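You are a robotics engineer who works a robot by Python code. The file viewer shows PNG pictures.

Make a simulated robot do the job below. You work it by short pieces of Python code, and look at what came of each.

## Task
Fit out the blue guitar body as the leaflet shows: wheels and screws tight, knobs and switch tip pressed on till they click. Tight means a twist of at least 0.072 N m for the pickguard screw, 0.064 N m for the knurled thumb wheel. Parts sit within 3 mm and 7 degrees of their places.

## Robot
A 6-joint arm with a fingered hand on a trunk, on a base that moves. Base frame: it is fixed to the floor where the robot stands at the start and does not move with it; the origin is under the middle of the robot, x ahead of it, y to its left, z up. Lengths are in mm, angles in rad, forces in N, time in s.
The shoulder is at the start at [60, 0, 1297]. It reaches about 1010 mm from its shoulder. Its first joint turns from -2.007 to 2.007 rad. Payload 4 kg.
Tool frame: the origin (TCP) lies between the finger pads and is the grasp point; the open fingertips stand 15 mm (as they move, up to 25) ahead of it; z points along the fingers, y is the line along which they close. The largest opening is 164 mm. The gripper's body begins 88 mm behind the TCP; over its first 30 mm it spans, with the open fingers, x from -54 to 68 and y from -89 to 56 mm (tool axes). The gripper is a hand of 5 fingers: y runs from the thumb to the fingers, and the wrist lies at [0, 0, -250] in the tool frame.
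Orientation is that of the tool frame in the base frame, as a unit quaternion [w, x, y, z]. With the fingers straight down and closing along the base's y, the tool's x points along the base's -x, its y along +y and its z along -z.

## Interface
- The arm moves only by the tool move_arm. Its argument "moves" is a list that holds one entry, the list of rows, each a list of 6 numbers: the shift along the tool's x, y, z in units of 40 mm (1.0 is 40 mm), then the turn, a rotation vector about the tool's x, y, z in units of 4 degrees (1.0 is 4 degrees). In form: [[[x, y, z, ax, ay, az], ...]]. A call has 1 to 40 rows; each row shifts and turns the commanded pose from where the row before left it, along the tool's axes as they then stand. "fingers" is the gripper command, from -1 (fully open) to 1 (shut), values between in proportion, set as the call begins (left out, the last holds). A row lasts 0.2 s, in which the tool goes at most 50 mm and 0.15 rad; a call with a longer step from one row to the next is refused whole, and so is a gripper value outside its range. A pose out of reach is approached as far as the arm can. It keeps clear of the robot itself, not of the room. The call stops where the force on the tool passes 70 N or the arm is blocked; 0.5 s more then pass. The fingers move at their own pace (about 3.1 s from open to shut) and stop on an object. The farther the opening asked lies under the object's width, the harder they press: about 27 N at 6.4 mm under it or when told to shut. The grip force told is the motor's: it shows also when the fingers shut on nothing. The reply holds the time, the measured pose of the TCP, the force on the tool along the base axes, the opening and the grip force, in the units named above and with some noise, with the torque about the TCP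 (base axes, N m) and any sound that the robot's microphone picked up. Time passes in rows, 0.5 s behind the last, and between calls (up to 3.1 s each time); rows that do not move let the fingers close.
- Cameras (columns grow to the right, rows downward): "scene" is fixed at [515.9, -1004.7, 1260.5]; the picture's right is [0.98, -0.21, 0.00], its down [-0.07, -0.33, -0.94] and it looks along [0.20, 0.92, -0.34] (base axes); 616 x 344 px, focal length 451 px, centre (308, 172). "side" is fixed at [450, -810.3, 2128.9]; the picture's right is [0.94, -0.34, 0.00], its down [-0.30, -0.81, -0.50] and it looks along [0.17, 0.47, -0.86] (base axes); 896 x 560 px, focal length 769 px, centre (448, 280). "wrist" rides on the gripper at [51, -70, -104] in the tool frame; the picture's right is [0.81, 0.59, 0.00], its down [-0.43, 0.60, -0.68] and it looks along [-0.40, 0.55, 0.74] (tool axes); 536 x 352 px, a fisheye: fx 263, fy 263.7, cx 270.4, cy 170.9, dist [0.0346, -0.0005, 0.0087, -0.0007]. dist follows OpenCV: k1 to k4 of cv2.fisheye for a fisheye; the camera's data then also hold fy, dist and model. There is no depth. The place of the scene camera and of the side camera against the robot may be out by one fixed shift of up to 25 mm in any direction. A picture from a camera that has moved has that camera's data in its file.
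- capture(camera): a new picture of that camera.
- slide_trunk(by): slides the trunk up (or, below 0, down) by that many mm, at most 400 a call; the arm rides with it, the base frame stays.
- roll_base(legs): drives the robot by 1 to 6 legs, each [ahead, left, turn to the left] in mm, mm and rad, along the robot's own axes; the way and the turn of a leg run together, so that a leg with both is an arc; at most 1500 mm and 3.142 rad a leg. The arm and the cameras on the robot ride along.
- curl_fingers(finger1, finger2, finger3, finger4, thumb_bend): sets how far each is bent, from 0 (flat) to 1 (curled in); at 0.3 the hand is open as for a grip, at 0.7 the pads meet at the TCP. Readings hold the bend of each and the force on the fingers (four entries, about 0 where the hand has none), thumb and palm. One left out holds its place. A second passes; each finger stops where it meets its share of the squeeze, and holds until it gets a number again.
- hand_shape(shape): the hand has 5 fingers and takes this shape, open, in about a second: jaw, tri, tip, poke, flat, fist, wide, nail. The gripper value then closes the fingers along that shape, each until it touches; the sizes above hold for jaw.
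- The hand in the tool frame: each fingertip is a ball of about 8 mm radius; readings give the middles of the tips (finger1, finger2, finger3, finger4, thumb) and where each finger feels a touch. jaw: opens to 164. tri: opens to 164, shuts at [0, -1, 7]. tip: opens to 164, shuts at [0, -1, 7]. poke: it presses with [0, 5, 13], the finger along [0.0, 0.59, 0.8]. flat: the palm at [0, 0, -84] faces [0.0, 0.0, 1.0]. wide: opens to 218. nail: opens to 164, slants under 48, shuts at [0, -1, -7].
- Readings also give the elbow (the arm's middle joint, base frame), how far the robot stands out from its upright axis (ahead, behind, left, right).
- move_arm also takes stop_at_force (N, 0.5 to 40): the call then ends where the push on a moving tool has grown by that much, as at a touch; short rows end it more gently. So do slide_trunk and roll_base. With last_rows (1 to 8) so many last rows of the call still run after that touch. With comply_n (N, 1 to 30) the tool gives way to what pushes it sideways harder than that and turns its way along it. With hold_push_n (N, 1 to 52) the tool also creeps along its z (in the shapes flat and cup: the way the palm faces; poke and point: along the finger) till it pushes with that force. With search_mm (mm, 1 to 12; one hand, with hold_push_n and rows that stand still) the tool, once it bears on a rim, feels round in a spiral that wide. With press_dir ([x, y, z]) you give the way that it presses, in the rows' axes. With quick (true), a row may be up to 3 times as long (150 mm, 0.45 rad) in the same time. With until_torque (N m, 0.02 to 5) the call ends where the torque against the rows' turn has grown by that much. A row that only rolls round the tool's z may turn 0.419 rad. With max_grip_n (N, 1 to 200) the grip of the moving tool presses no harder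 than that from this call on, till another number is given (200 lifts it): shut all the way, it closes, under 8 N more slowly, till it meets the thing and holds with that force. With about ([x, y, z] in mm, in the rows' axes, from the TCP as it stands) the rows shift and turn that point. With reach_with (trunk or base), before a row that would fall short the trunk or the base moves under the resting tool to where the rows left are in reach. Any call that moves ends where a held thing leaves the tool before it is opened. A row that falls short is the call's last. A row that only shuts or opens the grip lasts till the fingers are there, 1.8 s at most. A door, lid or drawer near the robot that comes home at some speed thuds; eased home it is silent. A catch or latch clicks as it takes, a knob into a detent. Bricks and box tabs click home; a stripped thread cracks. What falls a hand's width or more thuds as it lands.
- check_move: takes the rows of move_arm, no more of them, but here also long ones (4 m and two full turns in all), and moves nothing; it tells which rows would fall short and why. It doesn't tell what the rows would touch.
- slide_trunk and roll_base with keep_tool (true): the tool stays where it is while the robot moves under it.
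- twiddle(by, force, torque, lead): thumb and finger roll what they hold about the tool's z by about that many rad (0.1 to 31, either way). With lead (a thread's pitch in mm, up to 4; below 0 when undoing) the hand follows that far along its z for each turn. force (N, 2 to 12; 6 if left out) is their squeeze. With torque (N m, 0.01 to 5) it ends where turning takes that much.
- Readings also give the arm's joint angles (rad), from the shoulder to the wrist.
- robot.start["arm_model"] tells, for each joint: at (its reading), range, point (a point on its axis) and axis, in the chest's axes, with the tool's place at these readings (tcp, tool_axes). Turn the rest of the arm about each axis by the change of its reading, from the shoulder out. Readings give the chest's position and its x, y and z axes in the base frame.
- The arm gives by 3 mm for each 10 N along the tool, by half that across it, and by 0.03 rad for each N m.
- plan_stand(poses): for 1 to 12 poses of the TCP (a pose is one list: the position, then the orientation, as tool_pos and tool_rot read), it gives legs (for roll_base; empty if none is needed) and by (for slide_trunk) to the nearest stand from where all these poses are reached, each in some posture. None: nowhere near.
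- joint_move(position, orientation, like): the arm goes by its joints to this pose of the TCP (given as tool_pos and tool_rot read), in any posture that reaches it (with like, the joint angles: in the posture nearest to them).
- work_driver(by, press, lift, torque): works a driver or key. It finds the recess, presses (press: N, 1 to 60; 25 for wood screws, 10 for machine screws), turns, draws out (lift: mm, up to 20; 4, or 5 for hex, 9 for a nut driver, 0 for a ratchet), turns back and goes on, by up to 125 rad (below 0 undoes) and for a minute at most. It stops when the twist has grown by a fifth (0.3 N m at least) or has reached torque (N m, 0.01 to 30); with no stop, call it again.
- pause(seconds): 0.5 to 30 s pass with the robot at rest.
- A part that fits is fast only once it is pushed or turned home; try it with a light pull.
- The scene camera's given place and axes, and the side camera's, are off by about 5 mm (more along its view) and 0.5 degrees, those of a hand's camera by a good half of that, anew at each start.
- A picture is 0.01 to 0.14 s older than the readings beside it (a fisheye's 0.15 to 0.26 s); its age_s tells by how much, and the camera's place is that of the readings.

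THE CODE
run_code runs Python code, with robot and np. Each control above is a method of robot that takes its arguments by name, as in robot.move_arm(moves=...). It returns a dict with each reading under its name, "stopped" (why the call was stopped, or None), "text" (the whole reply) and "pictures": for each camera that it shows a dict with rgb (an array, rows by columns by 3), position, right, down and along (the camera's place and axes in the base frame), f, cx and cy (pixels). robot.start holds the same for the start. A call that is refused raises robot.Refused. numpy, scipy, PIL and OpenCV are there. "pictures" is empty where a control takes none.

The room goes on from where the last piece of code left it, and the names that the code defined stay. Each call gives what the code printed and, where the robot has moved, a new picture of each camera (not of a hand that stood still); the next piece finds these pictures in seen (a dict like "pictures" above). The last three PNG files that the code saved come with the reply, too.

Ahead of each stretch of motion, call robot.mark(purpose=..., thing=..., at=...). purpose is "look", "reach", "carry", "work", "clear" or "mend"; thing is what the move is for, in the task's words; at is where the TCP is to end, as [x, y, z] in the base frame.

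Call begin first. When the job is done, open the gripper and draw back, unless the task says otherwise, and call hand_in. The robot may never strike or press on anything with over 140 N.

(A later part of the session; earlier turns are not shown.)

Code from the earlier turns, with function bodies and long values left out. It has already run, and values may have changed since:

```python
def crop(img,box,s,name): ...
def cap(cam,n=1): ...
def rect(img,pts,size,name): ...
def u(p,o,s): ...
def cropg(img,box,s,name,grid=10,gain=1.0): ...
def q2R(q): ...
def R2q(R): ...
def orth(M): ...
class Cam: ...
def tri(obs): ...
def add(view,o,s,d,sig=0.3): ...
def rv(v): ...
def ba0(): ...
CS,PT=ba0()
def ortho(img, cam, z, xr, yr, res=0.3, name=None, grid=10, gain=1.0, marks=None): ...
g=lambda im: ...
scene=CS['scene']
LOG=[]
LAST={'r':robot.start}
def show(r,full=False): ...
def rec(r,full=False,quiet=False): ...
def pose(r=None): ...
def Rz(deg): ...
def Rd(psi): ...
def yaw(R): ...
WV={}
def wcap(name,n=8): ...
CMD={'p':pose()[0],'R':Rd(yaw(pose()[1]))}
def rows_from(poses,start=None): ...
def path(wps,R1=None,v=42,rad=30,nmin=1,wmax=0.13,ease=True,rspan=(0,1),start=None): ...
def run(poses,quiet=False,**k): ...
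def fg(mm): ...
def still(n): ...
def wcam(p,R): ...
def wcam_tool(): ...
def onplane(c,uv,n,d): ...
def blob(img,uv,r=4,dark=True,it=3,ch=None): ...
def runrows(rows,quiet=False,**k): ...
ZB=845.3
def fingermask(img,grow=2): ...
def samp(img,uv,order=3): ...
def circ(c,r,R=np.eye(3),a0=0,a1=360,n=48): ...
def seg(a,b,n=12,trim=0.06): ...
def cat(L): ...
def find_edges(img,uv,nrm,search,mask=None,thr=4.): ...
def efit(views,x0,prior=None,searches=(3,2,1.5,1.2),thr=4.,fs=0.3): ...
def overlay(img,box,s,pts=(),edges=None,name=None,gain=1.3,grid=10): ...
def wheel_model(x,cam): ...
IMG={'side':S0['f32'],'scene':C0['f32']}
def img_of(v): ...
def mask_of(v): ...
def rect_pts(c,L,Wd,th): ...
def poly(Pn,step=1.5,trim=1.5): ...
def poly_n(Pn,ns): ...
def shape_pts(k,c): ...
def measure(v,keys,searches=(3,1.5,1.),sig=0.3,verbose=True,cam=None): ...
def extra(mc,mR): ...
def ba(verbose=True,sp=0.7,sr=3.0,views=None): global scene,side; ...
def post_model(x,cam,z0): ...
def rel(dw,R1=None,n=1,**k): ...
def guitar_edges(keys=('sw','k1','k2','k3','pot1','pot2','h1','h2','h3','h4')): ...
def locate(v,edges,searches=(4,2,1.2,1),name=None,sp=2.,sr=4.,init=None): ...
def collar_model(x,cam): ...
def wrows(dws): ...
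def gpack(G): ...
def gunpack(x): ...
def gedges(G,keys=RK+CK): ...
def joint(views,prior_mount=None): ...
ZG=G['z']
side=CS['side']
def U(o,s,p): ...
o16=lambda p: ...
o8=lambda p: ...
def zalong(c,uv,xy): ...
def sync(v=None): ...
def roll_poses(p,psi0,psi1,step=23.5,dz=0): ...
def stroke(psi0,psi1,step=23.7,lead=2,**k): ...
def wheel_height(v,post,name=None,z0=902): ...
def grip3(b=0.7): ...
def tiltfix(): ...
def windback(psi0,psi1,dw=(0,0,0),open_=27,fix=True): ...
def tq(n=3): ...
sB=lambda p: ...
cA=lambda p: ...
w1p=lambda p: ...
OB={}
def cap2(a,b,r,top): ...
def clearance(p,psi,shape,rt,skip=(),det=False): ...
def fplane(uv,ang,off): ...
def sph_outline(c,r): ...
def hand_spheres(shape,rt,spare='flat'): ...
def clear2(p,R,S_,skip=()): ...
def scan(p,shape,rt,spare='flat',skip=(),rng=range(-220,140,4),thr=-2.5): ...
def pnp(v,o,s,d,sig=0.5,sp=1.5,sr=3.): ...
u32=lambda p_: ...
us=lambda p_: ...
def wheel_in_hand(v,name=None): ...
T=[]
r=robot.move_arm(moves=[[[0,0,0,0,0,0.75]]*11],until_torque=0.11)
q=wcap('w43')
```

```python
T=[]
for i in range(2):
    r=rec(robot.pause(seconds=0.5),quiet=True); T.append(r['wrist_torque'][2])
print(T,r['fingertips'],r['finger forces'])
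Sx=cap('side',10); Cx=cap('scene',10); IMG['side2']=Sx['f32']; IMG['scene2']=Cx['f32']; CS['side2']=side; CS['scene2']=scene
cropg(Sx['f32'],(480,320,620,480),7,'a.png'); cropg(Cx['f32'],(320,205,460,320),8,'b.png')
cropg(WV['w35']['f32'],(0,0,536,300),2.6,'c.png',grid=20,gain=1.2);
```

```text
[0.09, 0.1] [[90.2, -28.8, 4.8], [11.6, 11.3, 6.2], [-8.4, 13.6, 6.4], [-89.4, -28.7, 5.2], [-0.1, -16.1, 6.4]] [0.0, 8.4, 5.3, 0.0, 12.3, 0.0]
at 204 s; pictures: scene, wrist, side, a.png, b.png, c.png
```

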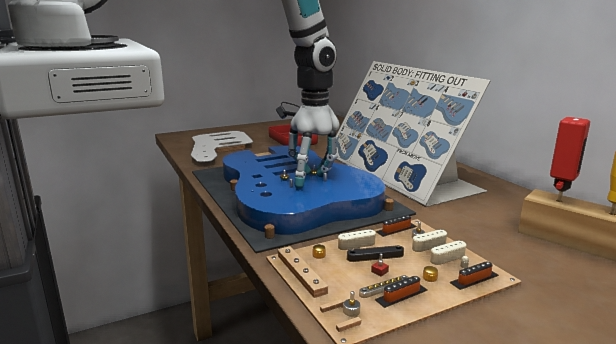

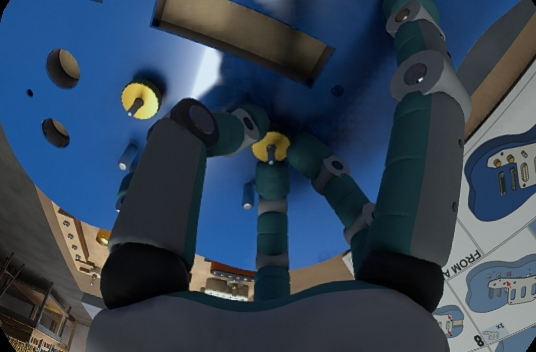

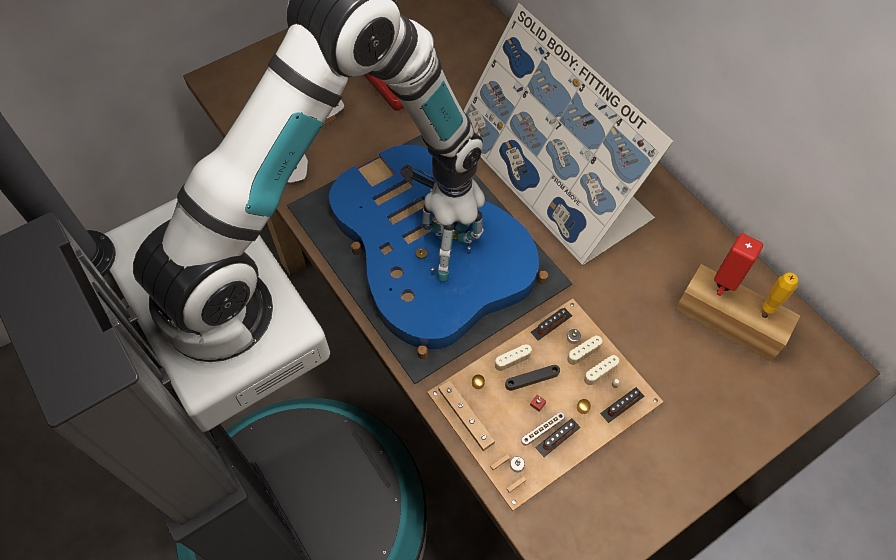

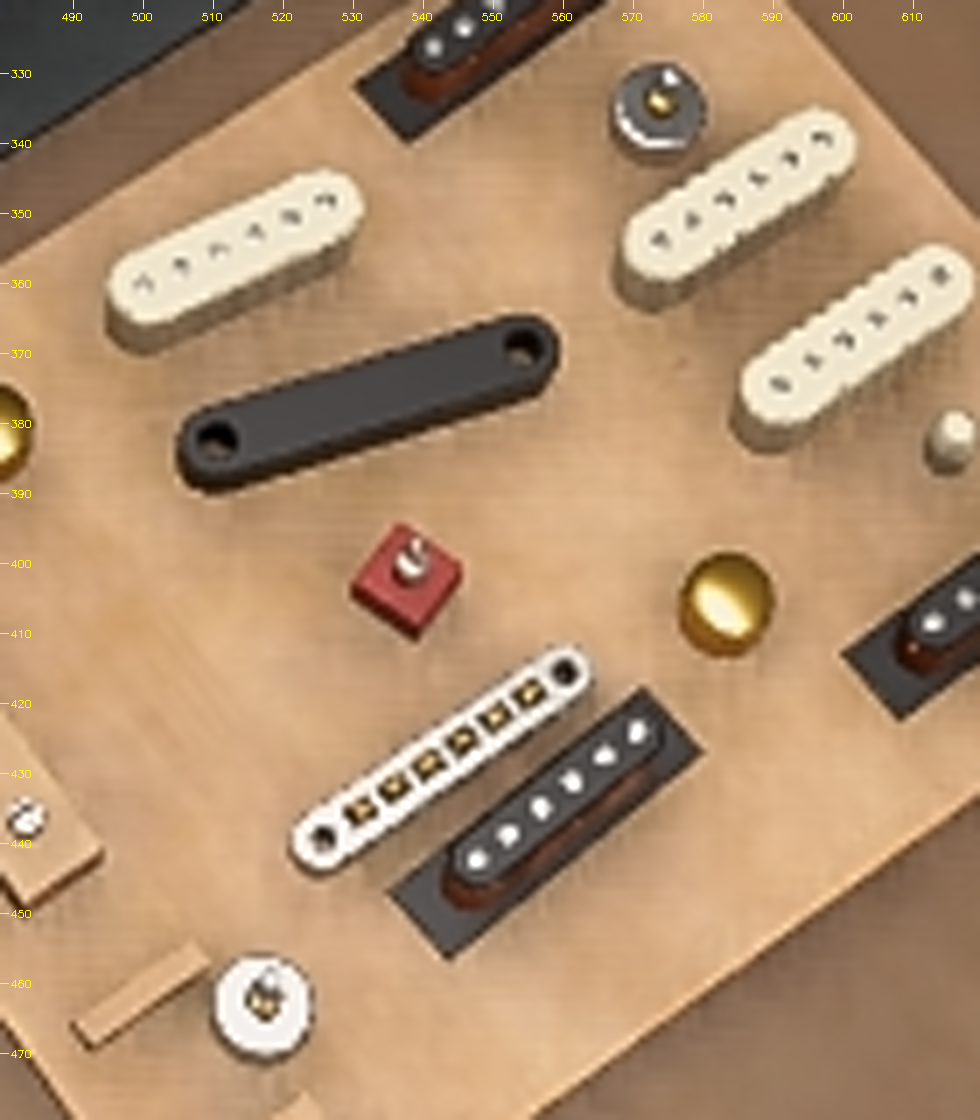

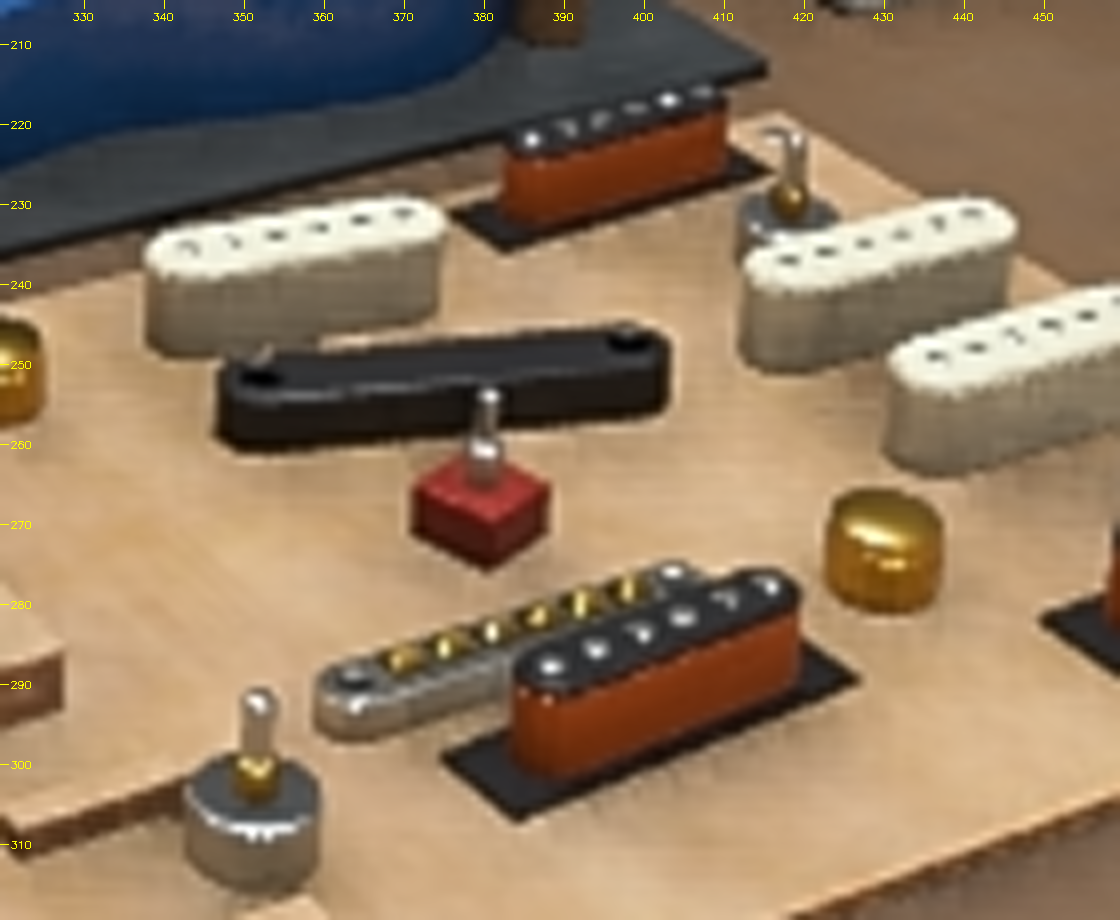

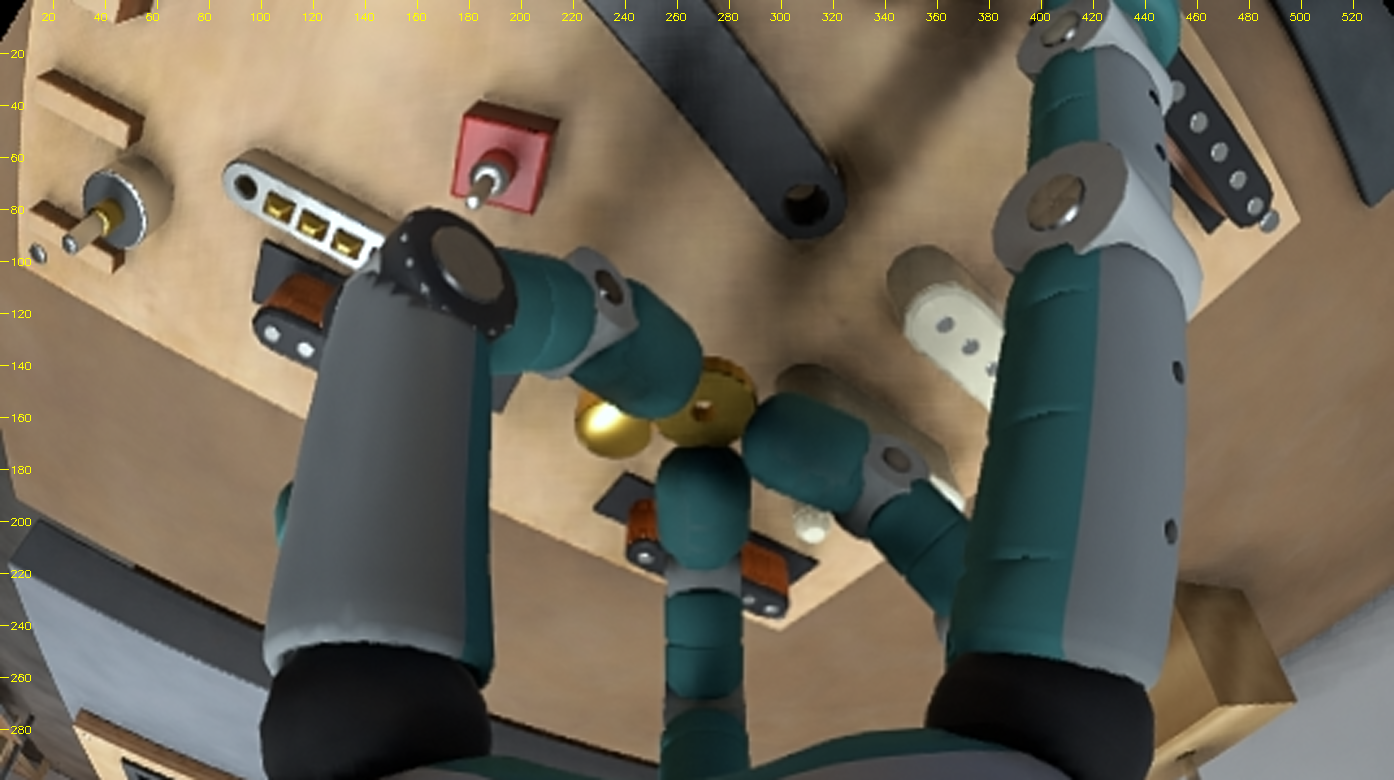

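```python
us=lambda p_:U((480,320),7,p_)
PT['pA1']=side.onz(us((477,860)),867.15); PT['pA2']=side.onz(us((638,732)),867.15)
p,R=pnp('w35',(0,0),2.6,dict(tp2=(807,204),br1=(246,186),c21=(945,325),pB1=(646,556),pB2=(769,608),b4=(38,253),potN=(70,243),pC2=(1255,205)))
c=CS['w35']; print(PT['pA1'],c.onz(u32((272,333)),867.15),PT['pA2'])
swc=c.onz(u32(np.array([(463,113),(552,135),(532,213),(450,193)],float)),857.3); print(swc,np.linalg.norm(np.diff(swc,axis=0),axis=1))
PT['swl']=np.r_[swc.mean(0)[:2],878]
def set_pickup(k):
    a,b=PT['p%s1'%k],PT['p%s2'%k]; e=(b-a)/np.linalg.norm(b-a); OB['pick'+k]=[cap2(a,b,7.5,868),cap2(a-e*6,b+e*6,11.5,847.5)]
set_pickup('A')
m=swc.mean(0); Q=m+(swc-m)*0.8
OB['switch']=[cap2(Q[i],Q[(i+1)%4],2,857.5) for i in range(4)]+[cap2(m,m,8,857.5),cap2(m,m,3,879)]
GOB={'post1':[cap2(PT['post1'],PT['post1'],2.3,913.2),cap2(PT['post1'],PT['post1'],10.8,901.3)],'post2':[cap2(PT['post2'],PT['post2'],2.3,913.2),cap2(PT['post2'],PT['post2'],10.8,901.3)],
     'stud1':[cap2(PT['stud1'],PT['stud1'],3.3,908.2)],'stud2':[cap2(PT['stud2'],PT['stud2'],3.3,908.2)]}
OB.update(GOB)
ANG=[108,36,-36,-108,180]
def finger_chain(r):
    if r<=90:
        k=(90-r)/68; return [(r,7,8),(r+6*k,-2,9.5),(r+14*k,-12,8.5),(52+(r-22)*.42,-40,9),(50,-85,10)]
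    z=np.interp(r,[90,97,102,107,113,118,123],[7,3,0.5,-3,-7.5,-11,-16]); k=(r-90)/27
    return [(r,z,8),(r-5*k,z-9+2*k,9.5),(80+5*k,-42-6*k,9),(55,-88,10)]
def fspheres(i,r):
    d=np.array([np.sin(np.radians(ANG[i])),np.cos(np.radians(ANG[i]))]); pts=finger_chain(r); S_=[]
    for (r0,z0,a0),(r1,z1,a1) in zip(pts[:-1],pts[1:]):
        for t in np.linspace(0,1,5): S_.append([*(d*(r0+(r1-r0)*t)),z0+(z1-z0)*t,a0+(a1-a0)*t])
    return np.array(S_)
def obarr(skip=()):
    L=[(k,)+o for k in OB if k not in skip for o in OB[k]]
    return [l[0] for l in L],np.array([l[1] for l in L]),np.array([l[2] for l in L]),np.array([l[3] for l in L]),np.array([l[4] for l in L])
def fclear(p,R,S_,oa):
    nm,a,b,r,top=oa; X=np.array(p)+S_[:,:3]@R.T; e=b-a
    t=np.clip(((X[:,None,:2]-a)*e).sum(2)/((e*e).sum(1)+1e-9),0,1); d=np.linalg.norm(X[:,None,:2]-a-t[...,None]*e,axis=2)-r
    dz=X[:,2:3]-top; dd=np.where(dz>0,np.hypot(np.maximum(d,0),dz),np.maximum(d,dz))-S_[:,3:4]
    j=np.unravel_index(dd.argmin(),dd.shape); return round(float(dd[j]),1),nm[j[1]]
def bend_of(r): return float(np.interp(r,[8,90,97,102,107,113,123],[.7,.3,.24,.2,.16,.1,0]))
def plan_bar(name,ca,ang,cb,angb,w,hz,zb,skipb=(),offs=(0,),spare=(50,55,60,65,70,75,80,85,90,100,118),gap=3,top=4):
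    """bar of width w; ball centres hz over its bottom; picked at ca/ang, set at cb/angb with bottom at zb"""
    oa=obarr((name,)); oa2=obarr(); ob=obarr((name,'body')+tuple(skipb)); out=[]
    for flip in (0,180):
      for dy in (0,1.5):
        for off in offs:
            Ra=Rd(ang+flip); pa=np.r_[ca[:2],ZB+hz+7]+Rz(ang)@[off,0,0]-Ra@[0,-dy,0]
            for flipb in (0,180):
                Rb=Rd(angb+flip+flipb); pb=np.r_[cb[:2],zb+hz+7]+Rz(angb+flipb)@[off,0,0]-Rb@[0,-dy,0]
                rt=w/2+8+gap+dy; rf=(w/2+8+gap-dy)/.809
                cl=[fclear(pa,Ra,fspheres(i,r_),oa) for i,r_ in ((4,rt),(1,rf),(2,rf))]+[fclear(pb,Rb,fspheres(i,r_),ob) for i,r_ in ((4,rt),(1,rf),(2,rf))]
                sp=[]
                for i in (0,3):
                    cand=[(min(min(fclear(pa,Ra,fspheres(i,r_+e_),oa2),fclear(pb,Rb,fspheres(i,r_+e_),ob)) for e_ in (-2,2)),r_) for r_ in spare]
                    sp.append(max(cand,key=lambda c_:(min(c_[0][0],6),c_[1])))
                out.append((min([c_[0] for c_ in cl]+[s_[0][0] for s_ in sp]),'psi %.1f->%.1f off %g dy %g'%(ang+flip,angb+flip+flipb,off,dy),min(cl[:3]),min(cl[3:]),sp))
    out.sort(key=lambda o:-o[0])
    for o in out[:top]: print(o)
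def axis(a,b): 
    e=PT[b]-PT[a]; return (PT[a]+PT[b])/2,np.degrees(np.arctan2(e[1],e[0]))
ca,ang=axis('tp1','tp2'); cb,angb=axis('stud1','stud2'); print(ca,ang,cb,angb)
plan_bar('tail',ca,ang,cb,angb,21,9.5,ZG,('stud1','stud2'),offs=(-10,-5,0,5,10),top=12)
```

```text
pnp w35 [-0.39  1.66 -2.21 -0.22  0.93  2.72] {'tp2': [-0.4, -0.1], 'br1': [-0.3, -0.1], 'c21': [0.8, -0.3], 'pB1': [0.4, -0.1], 'pB2': [1.3, 0.1], 'b4': [0.5, -0.2], 'potN': [-0.2, 0.6], 'pC2': [-0.6, 0.3]}
[ 746.55 -490.52  867.15] [ 746.63 -491.45  867.15] [ 795.97 -474.73  867.15]
[[ 748.68 -413.12  857.3 ]
 [ 766.01 -402.42  857.3 ]] [20.36]
Traceback (most recent call last):
  File "code79", line 12, in <module>
    OB['switch']=[cap2(Q[i],Q[(i+1)%4],2,857.5) for i in range(4)]+[cap2(m,m,8,857.5),cap2(m,m,3,879)]
                            ~^^^^^^^^^
IndexError: index 2 is out of bounds for axis 0 with size 2
at 204 s; pictures: none, as the robot has not moved
```

```python
def U(o,s,p): return np.array(o,float)+np.array(p,float)/s
swc=c.onz(u32([(463,113),(552,135),(532,213),(450,193)]),857.3); print(swc,np.linalg.norm(np.diff(swc,axis=0),axis=1))
PT['swl']=np.r_[swc.mean(0)[:2],878]
m=swc.mean(0); Q=m+(swc-m)*0.8
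OB['switch']=[cap2(Q[i],Q[(i+1)%4],2,857.5) for i in range(4)]+[cap2(m,m,8,857.5),cap2(m,m,3,879)]
GOB={'post1':[cap2(PT['post1'],PT['post1'],2.3,913.2),cap2(PT['post1'],PT['post1'],10.8,901.3)],'post2':[cap2(PT['post2'],PT['post2'],2.3,913.2),cap2(PT['post2'],PT['post2'],10.8,901.3)],
     'stud1':[cap2(PT['stud1'],PT['stud1'],3.3,908.2)],'stud2':[cap2(PT['stud2'],PT['stud2'],3.3,908.2)]}
OB.update(GOB)
ANG=[108,36,-36,-108,180]
def finger_chain(r):
    if r<=90:
        k=(90-r)/68; return [(r,7,8),(r+6*k,-2,9.5),(r+14*k,-12,8.5),(52+(r-22)*.42,-40,9),(50,-85,10)]
    z=np.interp(r,[90,97,102,107,113,118,123],[7,3,0.5,-3,-7.5,-11,-16]); k=(r-90)/27
    return [(r,z,8),(r-5*k,z-9+2*k,9.5),(80+5*k,-42-6*k,9),(55,-88,10)]
def fspheres(i,r):
    d=np.array([np.sin(np.radians(ANG[i])),np.cos(np.radians(ANG[i]))]); pts=finger_chain(r); S_=[]
    for (r0,z0,a0),(r1,z1,a1) in zip(pts[:-1],pts[1:]):
        for t in np.linspace(0,1,5): S_.append([*(d*(r0+(r1-r0)*t)),z0+(z1-z0)*t,a0+(a1-a0)*t])
    return np.array(S_)
def obarr(skip=()):
    L=[(k,)+o for k in OB if k not in skip for o in OB[k]]
    return [l[0] for l in L],np.array([l[1] for l in L]),np.array([l[2] for l in L]),np.array([l[3] for l in L]),np.array([l[4] for l in L])
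def fclear(p,R,S_,oa):
    nm,a,b,r,top=oa; X=np.array(p)+S_[:,:3]@R.T; e=b-a
    t=np.clip(((X[:,None,:2]-a)*e).sum(2)/((e*e).sum(1)+1e-9),0,1); d=np.linalg.norm(X[:,None,:2]-a-t[...,None]*e,axis=2)-r
    dz=X[:,2:3]-top; dd=np.where(dz>0,np.hypot(np.maximum(d,0),dz),np.maximum(d,dz))-S_[:,3:4]
    j=np.unravel_index(dd.argmin(),dd.shape); return round(float(dd[j]),1),nm[j[1]]
def bend_of(r): return float(np.interp(r,[8,90,97,102,107,113,123],[.7,.3,.24,.2,.16,.1,0]))
def plan_bar(name,ca,ang,cb,angb,w,hz,zb,skipb=(),offs=(0,),spare=(50,55,60,65,70,75,80,85,90,100,118),gap=3,top=4,dys=(0,1.5)):
    oa=obarr((name,)); oa2=obarr(); ob=obarr((name,'body')+tuple(skipb)); out=[]
    for flip in (0,180):
      for dy in dys:
        for off in offs:
            Ra=Rd(ang+flip); pa=np.r_[ca[:2],ZB+hz+7]+Rz(ang)@[off,0,0]+Ra@[0,dy,0]
            for flipb in (0,180):
                Rb=Rd(angb+flip+flipb); pb=np.r_[cb[:2],zb+hz+7]+Rz(angb+flipb)@[off,0,0]+Rb@[0,dy,0]
                rt=w/2+8+gap+dy; rf=(w/2+8+gap-dy)/.809
                cl=[fclear(pa,Ra,fspheres(i,r_),oa) for i,r_ in ((4,rt),(1,rf),(2,rf))]+[fclear(pb,Rb,fspheres(i,r_),ob) for i,r_ in ((4,rt),(1,rf),(2,rf))]
                sp=[]
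                for i in (0,3):
                    cand=[(min(min(fclear(pa,Ra,fspheres(i,r_+e_),oa2),fclear(pb,Rb,fspheres(i,r_+e_),ob)) for e_ in (-2,2)),r_) for r_ in spare]
                    sp.append(max(cand,key=lambda c_:(min(c_[0][0],6),c_[1])))
                out.append((min([c_[0] for c_ in cl]+[s_[0][0] for s_ in sp]),'psi %.1f->%.1f off %g dy %g'%(ang+flip,angb+flip+flipb,off,dy),min(cl[:3]),min(cl[3:]),sp))
    out.sort(key=lambda o:-o[0])
    for o in out[:top]: print(o)
def axis(a,b): 
    e=PT[b]-PT[a]; return (PT[a]+PT[b])/2,np.degrees(np.arctan2(e[1],e[0]))
ca,ang=axis('tp1','tp2'); cb,angb=axis('stud1','stud2'); print(ca,ang,cb,angb)
plan_bar('tail',ca,ang,cb,angb,21,9.5,ZG,('stud1','stud2'),offs=(-10,-5,0,5,10),top=14)
```

```text
[[ 748.68 -413.12  857.3 ]
 [ 766.01 -402.42  857.3 ]
 [ 775.97 -419.3   857.3 ]
 [ 759.06 -429.88  857.3 ]] [20.36 19.6  19.95]
[ 772.55 -368.26  859.18] -2.006781799619327 [ 710.12 -118.47  908.1 ] 14.46920081520878
(-3.0, 'psi 178.0->194.5 off 10 dy 1.5', (-3.0, 'cover1'), (12.7, 'post2'), [((-1.5, 'cover2'), 50), ((4.7, 'cover1'), 75)])
(-3.0, 'psi 178.0->374.5 off 10 dy 1.5', (-3.0, 'cover1'), (1.9, 'post1'), [((-1.5, 'cover2'), 50), ((4.7, 'cover1'), 75)])
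(-3.2, 'psi 178.0->194.5 off 10 dy 0', (-3.2, 'cover1'), (12.6, 'post2'), [((-1.1, 'cover2'), 50), ((4.8, 'knobN'), 80)])
(-3.2, 'psi 178.0->374.5 off 10 dy 0', (-3.2, 'cover1'), (1.7, 'post1'), [((-1.1, 'cover2'), 50), ((4.8, 'knobN'), 80)])
(-3.3, 'psi -2.0->14.5 off 10 dy 0', (-3.3, 'cover1'), (1.8, 'post2'), [((10.6, 'strip'), 118), ((6.4, 'cover3'), 60)])
(-3.3, 'psi -2.0->194.5 off 10 dy 0', (-3.3, 'cover1'), (12.2, 'post1'), [((10.6, 'strip'), 118), ((6.4, 'cover3'), 60)])
(-3.5, 'psi -2.0->14.5 off 10 dy 1.5', (-3.5, 'cover1'), (2.0, 'post2'), [((10.9, 'strip'), 118), ((7.1, 'cover3'), 60)])
(-3.5, 'psi -2.0->194.5 off 10 dy 1.5', (-3.5, 'cover1'), (12.3, 'post1'), [((10.9, 'strip'), 118), ((7.1, 'cover3'), 60)])
(-3.8, 'psi 178.0->194.5 off 5 dy 1.5', (-3.8, 'cover1'), (16.9, 'post2'), [((-0.2, 'cover2'), 55), ((6.2, 'cover1'), 70)])
(-3.8, 'psi 178.0->374.5 off 5 dy 1.5', (-3.8, 'cover1'), (4.1, 'post1'), [((-0.2, 'cover2'), 55), ((6.2, 'cover1'), 70)])
(-3.9, 'psi -2.0->14.5 off 5 dy 0', (-3.9, 'cover1'), (3.9, 'post2'), [((7.7, 'strip'), 118), ((6.8, 'cover3'), 65)])
(-3.9, 'psi -2.0->194.5 off 5 dy 0', (-3.9, 'cover1'), (16.4, 'post1'), [((7.7, 'strip'), 118), ((6.8, 'cover3'), 65)])
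(-4.0, 'psi -2.0->14.5 off 5 dy 1.5', (-4.0, 'cover1'), (4.4, 'post2'), [((7.9, 'strip'), 118), ((7.4, 'cover3'), 65)])
(-4.0, 'psi -2.0->194.5 off 5 dy 1.5', (-4.0, 'cover1'), (16.4, 'post1'), [((7.9, 'strip'), 118), ((7.4, 'cover3'), 65)])
at 204 s; pictures: none, as the robot has not moved
```

```python
def curl(r1,r2,r3,r4,rt,quiet=False):
    f=lambda r:(None if r is None else (bend_of(r) if r>2 else float(r)))
    k={n:f(r) for n,r in zip(('finger1','finger2','finger3','finger4','thumb_bend'),(r1,r2,r3,r4,rt)) if r is not None}
    r=rec(robot.curl_fingers(**k),quiet=quiet); tp=np.array(r['fingertips'])
    if not quiet: print('   r',np.hypot(tp[:,0],tp[:,1]),'z',tp[:,2],'ff',r['finger forces'],r['bend'])
    return r
CMD['p']=np.r_[PT['post2'][:2],906.]; CMD['R']=pose()[1]
robot.mark(purpose='clear',thing='knurled thumb wheel',at=[735,-67,950])
p=CMD['p'].copy()
r=run(still(2)+[(p+[0,0,5],CMD['R']),(p+[0,0,16],Rd(-105))],fingers=fg(30),quiet=True)
robot.mark(purpose='reach',thing='tailpiece',at=[774,-368,863])
ps=path([(p[0]+3,p[1]-15,965),(774,-345,965),(774,-368.5,910)],Rd(ang),v=44,rad=45,rspan=(0.08,0.95))
print(len(ps)); r=run(ps,max_grip_n=10)
r=curl(123,26,26,66,21.5)
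q=wcap('w44')
cropg(q['f32'],(0,0,536,300),2.6,'a.png',grid=20,gain=1.2);
```

```text
19
{'t': 210.8, 'tool_pos': [771.0, -367.5, 909.4], 'tool_rot': [0.0, 0.021, 1.0, 0.002], 'wrist_force': [-1.3, 1.0, 0.7], 'wrist_torque': [0.0, -0.03, -0.01], 'finger_gap': 30.7, 'finger_force': 0.1, 'stopped': None}
   >> ["joints allow a turn about the tool's z of: [4.712, -1.222]"]
   err [-3.   1.  -0.6] [ 0.23 -0.   -0.4 ] tips [[109.9, -35.3, -8.1], [13.8, 19.1, 6.8], [-13.4, 18.7, 6.5], [-112.5, -37.1, -11.4], [0.5, -23.3, 6.8]] ff [0.0, 0.0, 0.0, 0.0, 0.0, 0.0]
{'t': 212.1, 'tool_pos': [771.1, -367.8, 909.6], 'tool_rot': [0.0, 0.021, 1.0, 0.003], 'wrist_force': [0.7, -0.5, -0.6], 'wrist_torque': [-0.04, 0.01, 0.04], 'finger_gap': 96.6, 'finger_force': 0.2, 'stopped': None}
   >> ['mean force: [0.04, -0.12, -0.4]']
   r [115.43  25.91  26.14 105.    23.31] z [-8.1  7.2  5.7 -0.6  6.8] ff [0.0, 0.1, 0.1, 0.0, 0.1, 0.0] [0.03, 0.61, 0.61, 0.18, 0.63]
at 212 s; pictures: scene, wrist, side, a.png
```

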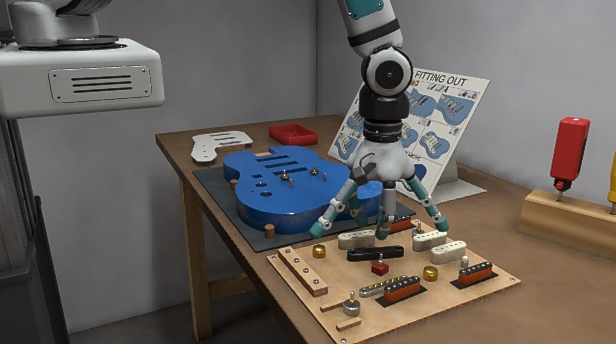

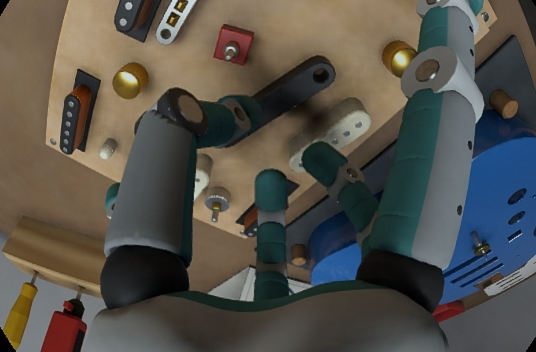

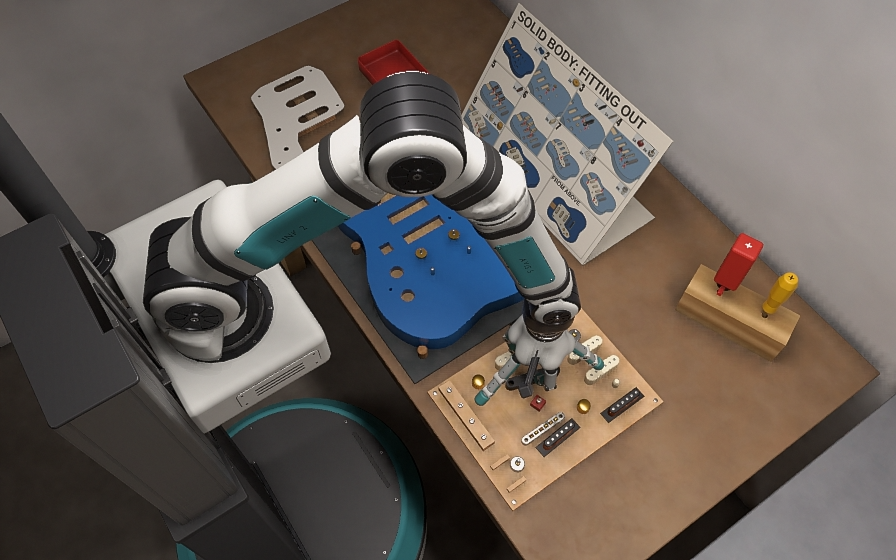

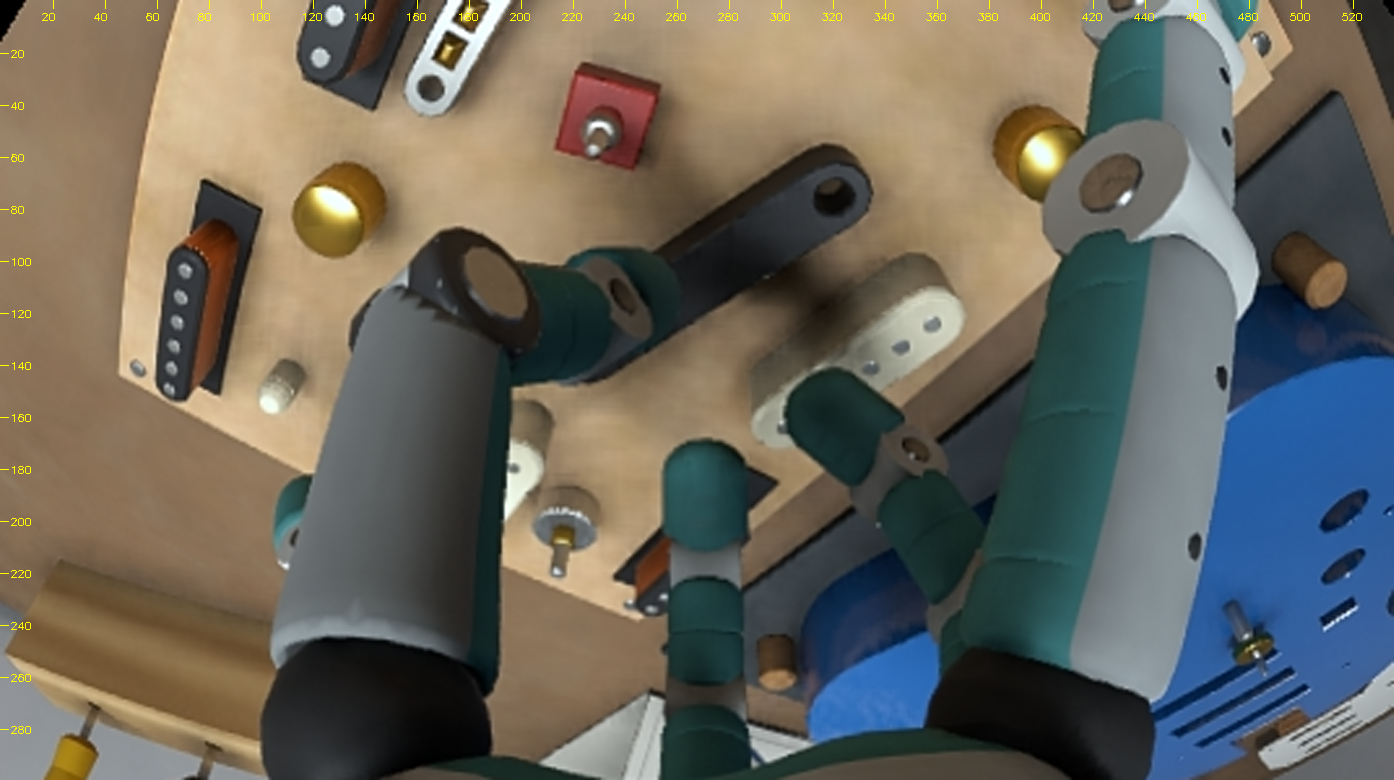

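```python
p,R=pnp('w44',(0,0),2.6,dict(tp1=(833,196),br2=(430,89),pB1=(185,270),pB2=(169,389),b3=(138,368),b1=(1261,43),potF=(558,570),pA2=(320,57),tip=(272,400)))
c=CS['w44']; print(p,c.onz(u32((933,324)),868.15),PT['c11'],c.onz(u32((783,427)),868.15),PT['c12'])
CMD['p']=p.copy(); CMD['R']=Rd(-2.3)
t=np.r_[773.5,-368.6,ZB+11+7]
ps=[(p+(np.r_[t[:2],888]-p)*f,Rd(ang)) for f in np.linspace(.12,1,8)]
r=run(ps); tp=np.array(r['fingertips']); print(np.hypot(tp[:,0],tp[:,1]))
if np.hypot(*tp[3,:2])<72:
    r=run([(np.r_[t[:2],z],Rd(ang)) for z in (882,876,871,867,864.5,t[2],t[2])],stop_at_force=3)
q=wcap('w45'); C=cap('scene',4)
cropg(q['f32'],(130,30,400,260),4,'a.png',grid=20,gain=1.3); cropg(C['f32'],(320,190,470,300),7,'b.png');
```

```text
pnp w44 [ 0.31 -0.53  0.02  1.63 -1.97 -1.11] {'tp1': [0.2, 0.2], 'br2': [-0.0, -0.2], 'pB1': [1.0, -0.1], 'pB2': [0.7, -0.3], 'b3': [0.0, 0.2], 'b1': [-1.9, -0.1], 'potF': [-0.7, 1.3], 'pA2': [-0.0, -1.0], 'tip': [-1.1, 0.7]}
[ 771.41 -368.33  909.62] [ 728.13 -324.39  868.15] [ 727.62 -325.09  868.15] [ 780.56 -319.47  868.15] [ 779.87 -320.02  868.15]
{'t': 214.2, 'tool_pos': [774.0, -368.4, 888.7], 'tool_rot': [0.0, 0.021, 1.0, 0.003], 'wrist_force': [-0.5, -0.9, 0.0], 'wrist_torque': [0.01, 0.0, -0.02], 'finger_gap': 97.0, 'finger_force': 0.0, 'stopped': None}
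   >> ["joints allow a turn about the tool's z of: [4.712, -1.222]"]
   err [0.5 0.2 0.7] [ 0.34 -0.01 -0.4 ] tips [[109.7, -36.3, -8.0], [14.9, 21.2, 7.2], [-15.3, 21.2, 5.7], [-88.7, -29.2, 5.8], [0.5, -23.3, 6.8]] ff [0.0, 0.0, 0.0, 0.0, 0.0, 0.0]
[115.55  25.91  26.14  93.38  23.31]
at 214 s; pictures: scene, wrist, side, a.png, b.png
```

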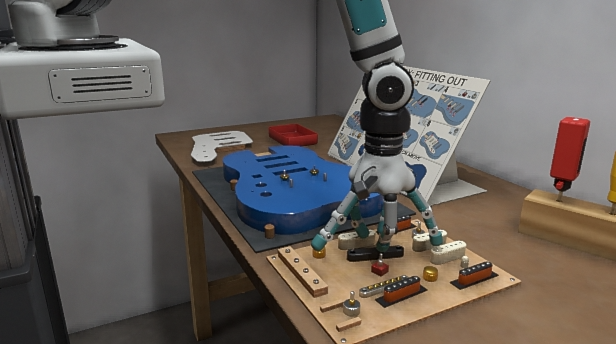

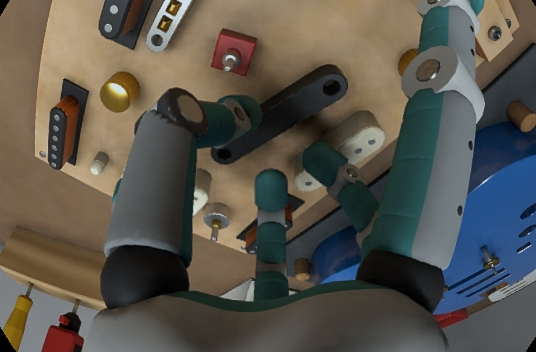

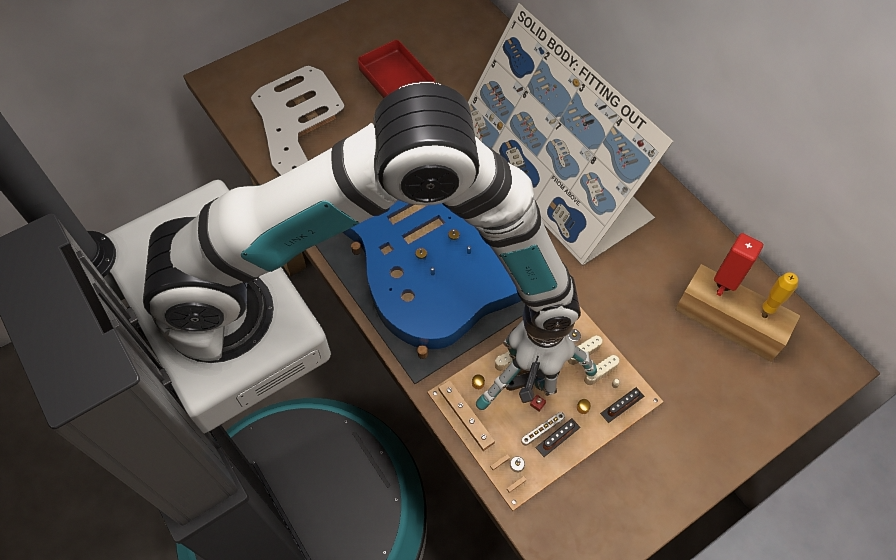

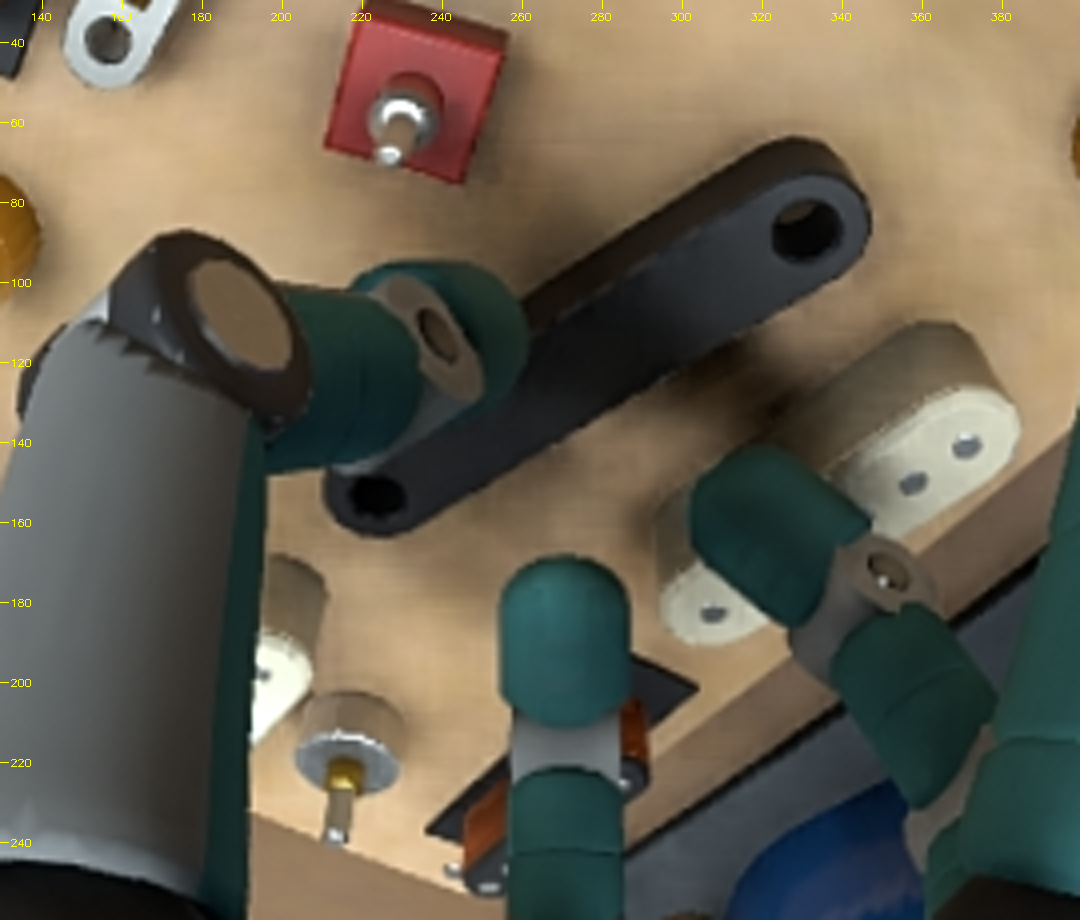

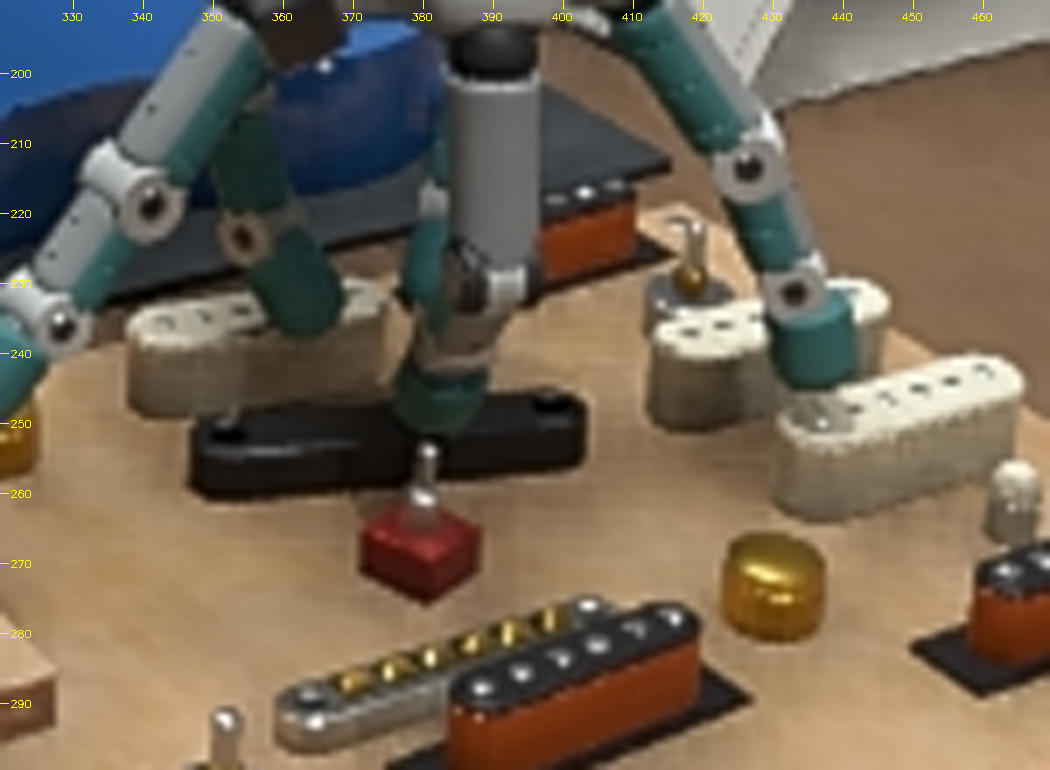

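```python
import inspect
print(LAST['r']['text'])
wcap('w46')
```

```text
t: 214.2
tool_pos: [774.0, -368.4, 888.7]
tool_rot: [0.0, 0.021, 1.0, 0.003]
wrist_force: [-0.5, -0.9, 0.0]
wrist_torque: [0.01, 0.0, -0.02]
finger_gap: 97.0
finger_force: 0.0
shape: fingers
bend: [0.02, 0.61, 0.61, 0.27, 0.63]
finger forces: [0.0, 0.0, 0.0, 0.0, 0.0, 0.0]
fingertips: [[109.7, -36.3, -8.0], [14.9, 21.2, 7.2], [-15.3, 21.2, 5.7], [-88.7, -29.2, 5.8], [0.5, -23.3, 6.8]]
joint angles: [0.494, 0.833, 0.0, 1.957, 0.014, 0.351, -1.785]
elbow: [599.2, -326.9, 1507.4]
joints allow a turn about the tool's z of: [4.712, -1.222]
trunk travel left (down, up): [-825.0, 165.0]
robot x, y, heading: [265.0, -274.8, 0.251]
stands out: [559.0, 309.0, 316.0, 308.0]
chest position: [265.7, -273.0, 1296.8]
chest axes: [[0.969, 0.247, -0.0015], [-0.247, 0.969, 0.0001], [0.0015, 0.0002, 1.0]]
at 214 s; pictures: none, as the robot has not moved
```

```python
cropg(WV['w46']['f32'],(0,0,536,352),2,'a.png',grid=20,gain=1.3)
q=cap('side',6); S_now=q
cropg(q['f32'],(480,160,800,400),4,'b.png',grid=20,gain=1.1)
q=cap('scene',6); C_now=q
cropg(q['f32'],(300,100,616,320),4,'c.png',grid=20,gain=1.1)
for l in LOG[-4:]: print(l['t'],l.get('bend'),l.get('finger forces'),l.get('stopped'),l.get('shape'))
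```

```text
205.9 [0.02, 0.63, 0.63, 0.0, 0.63] [0.0, 0.1, 0.1, 0.1, 0.1, 0.0] None tip
210.8 [0.01, 0.63, 0.63, 0.0, 0.63] [0.0, 0.0, 0.0, 0.0, 0.0, 0.0] None tip
212.1 [0.03, 0.61, 0.61, 0.18, 0.63] [0.0, 0.1, 0.1, 0.0, 0.1, 0.0] None fingers
214.2 [0.02, 0.61, 0.61, 0.27, 0.63] [0.0, 0.0, 0.0, 0.0, 0.0, 0.0] None fingers
at 214 s; pictures: a.png, b.png, c.png
```

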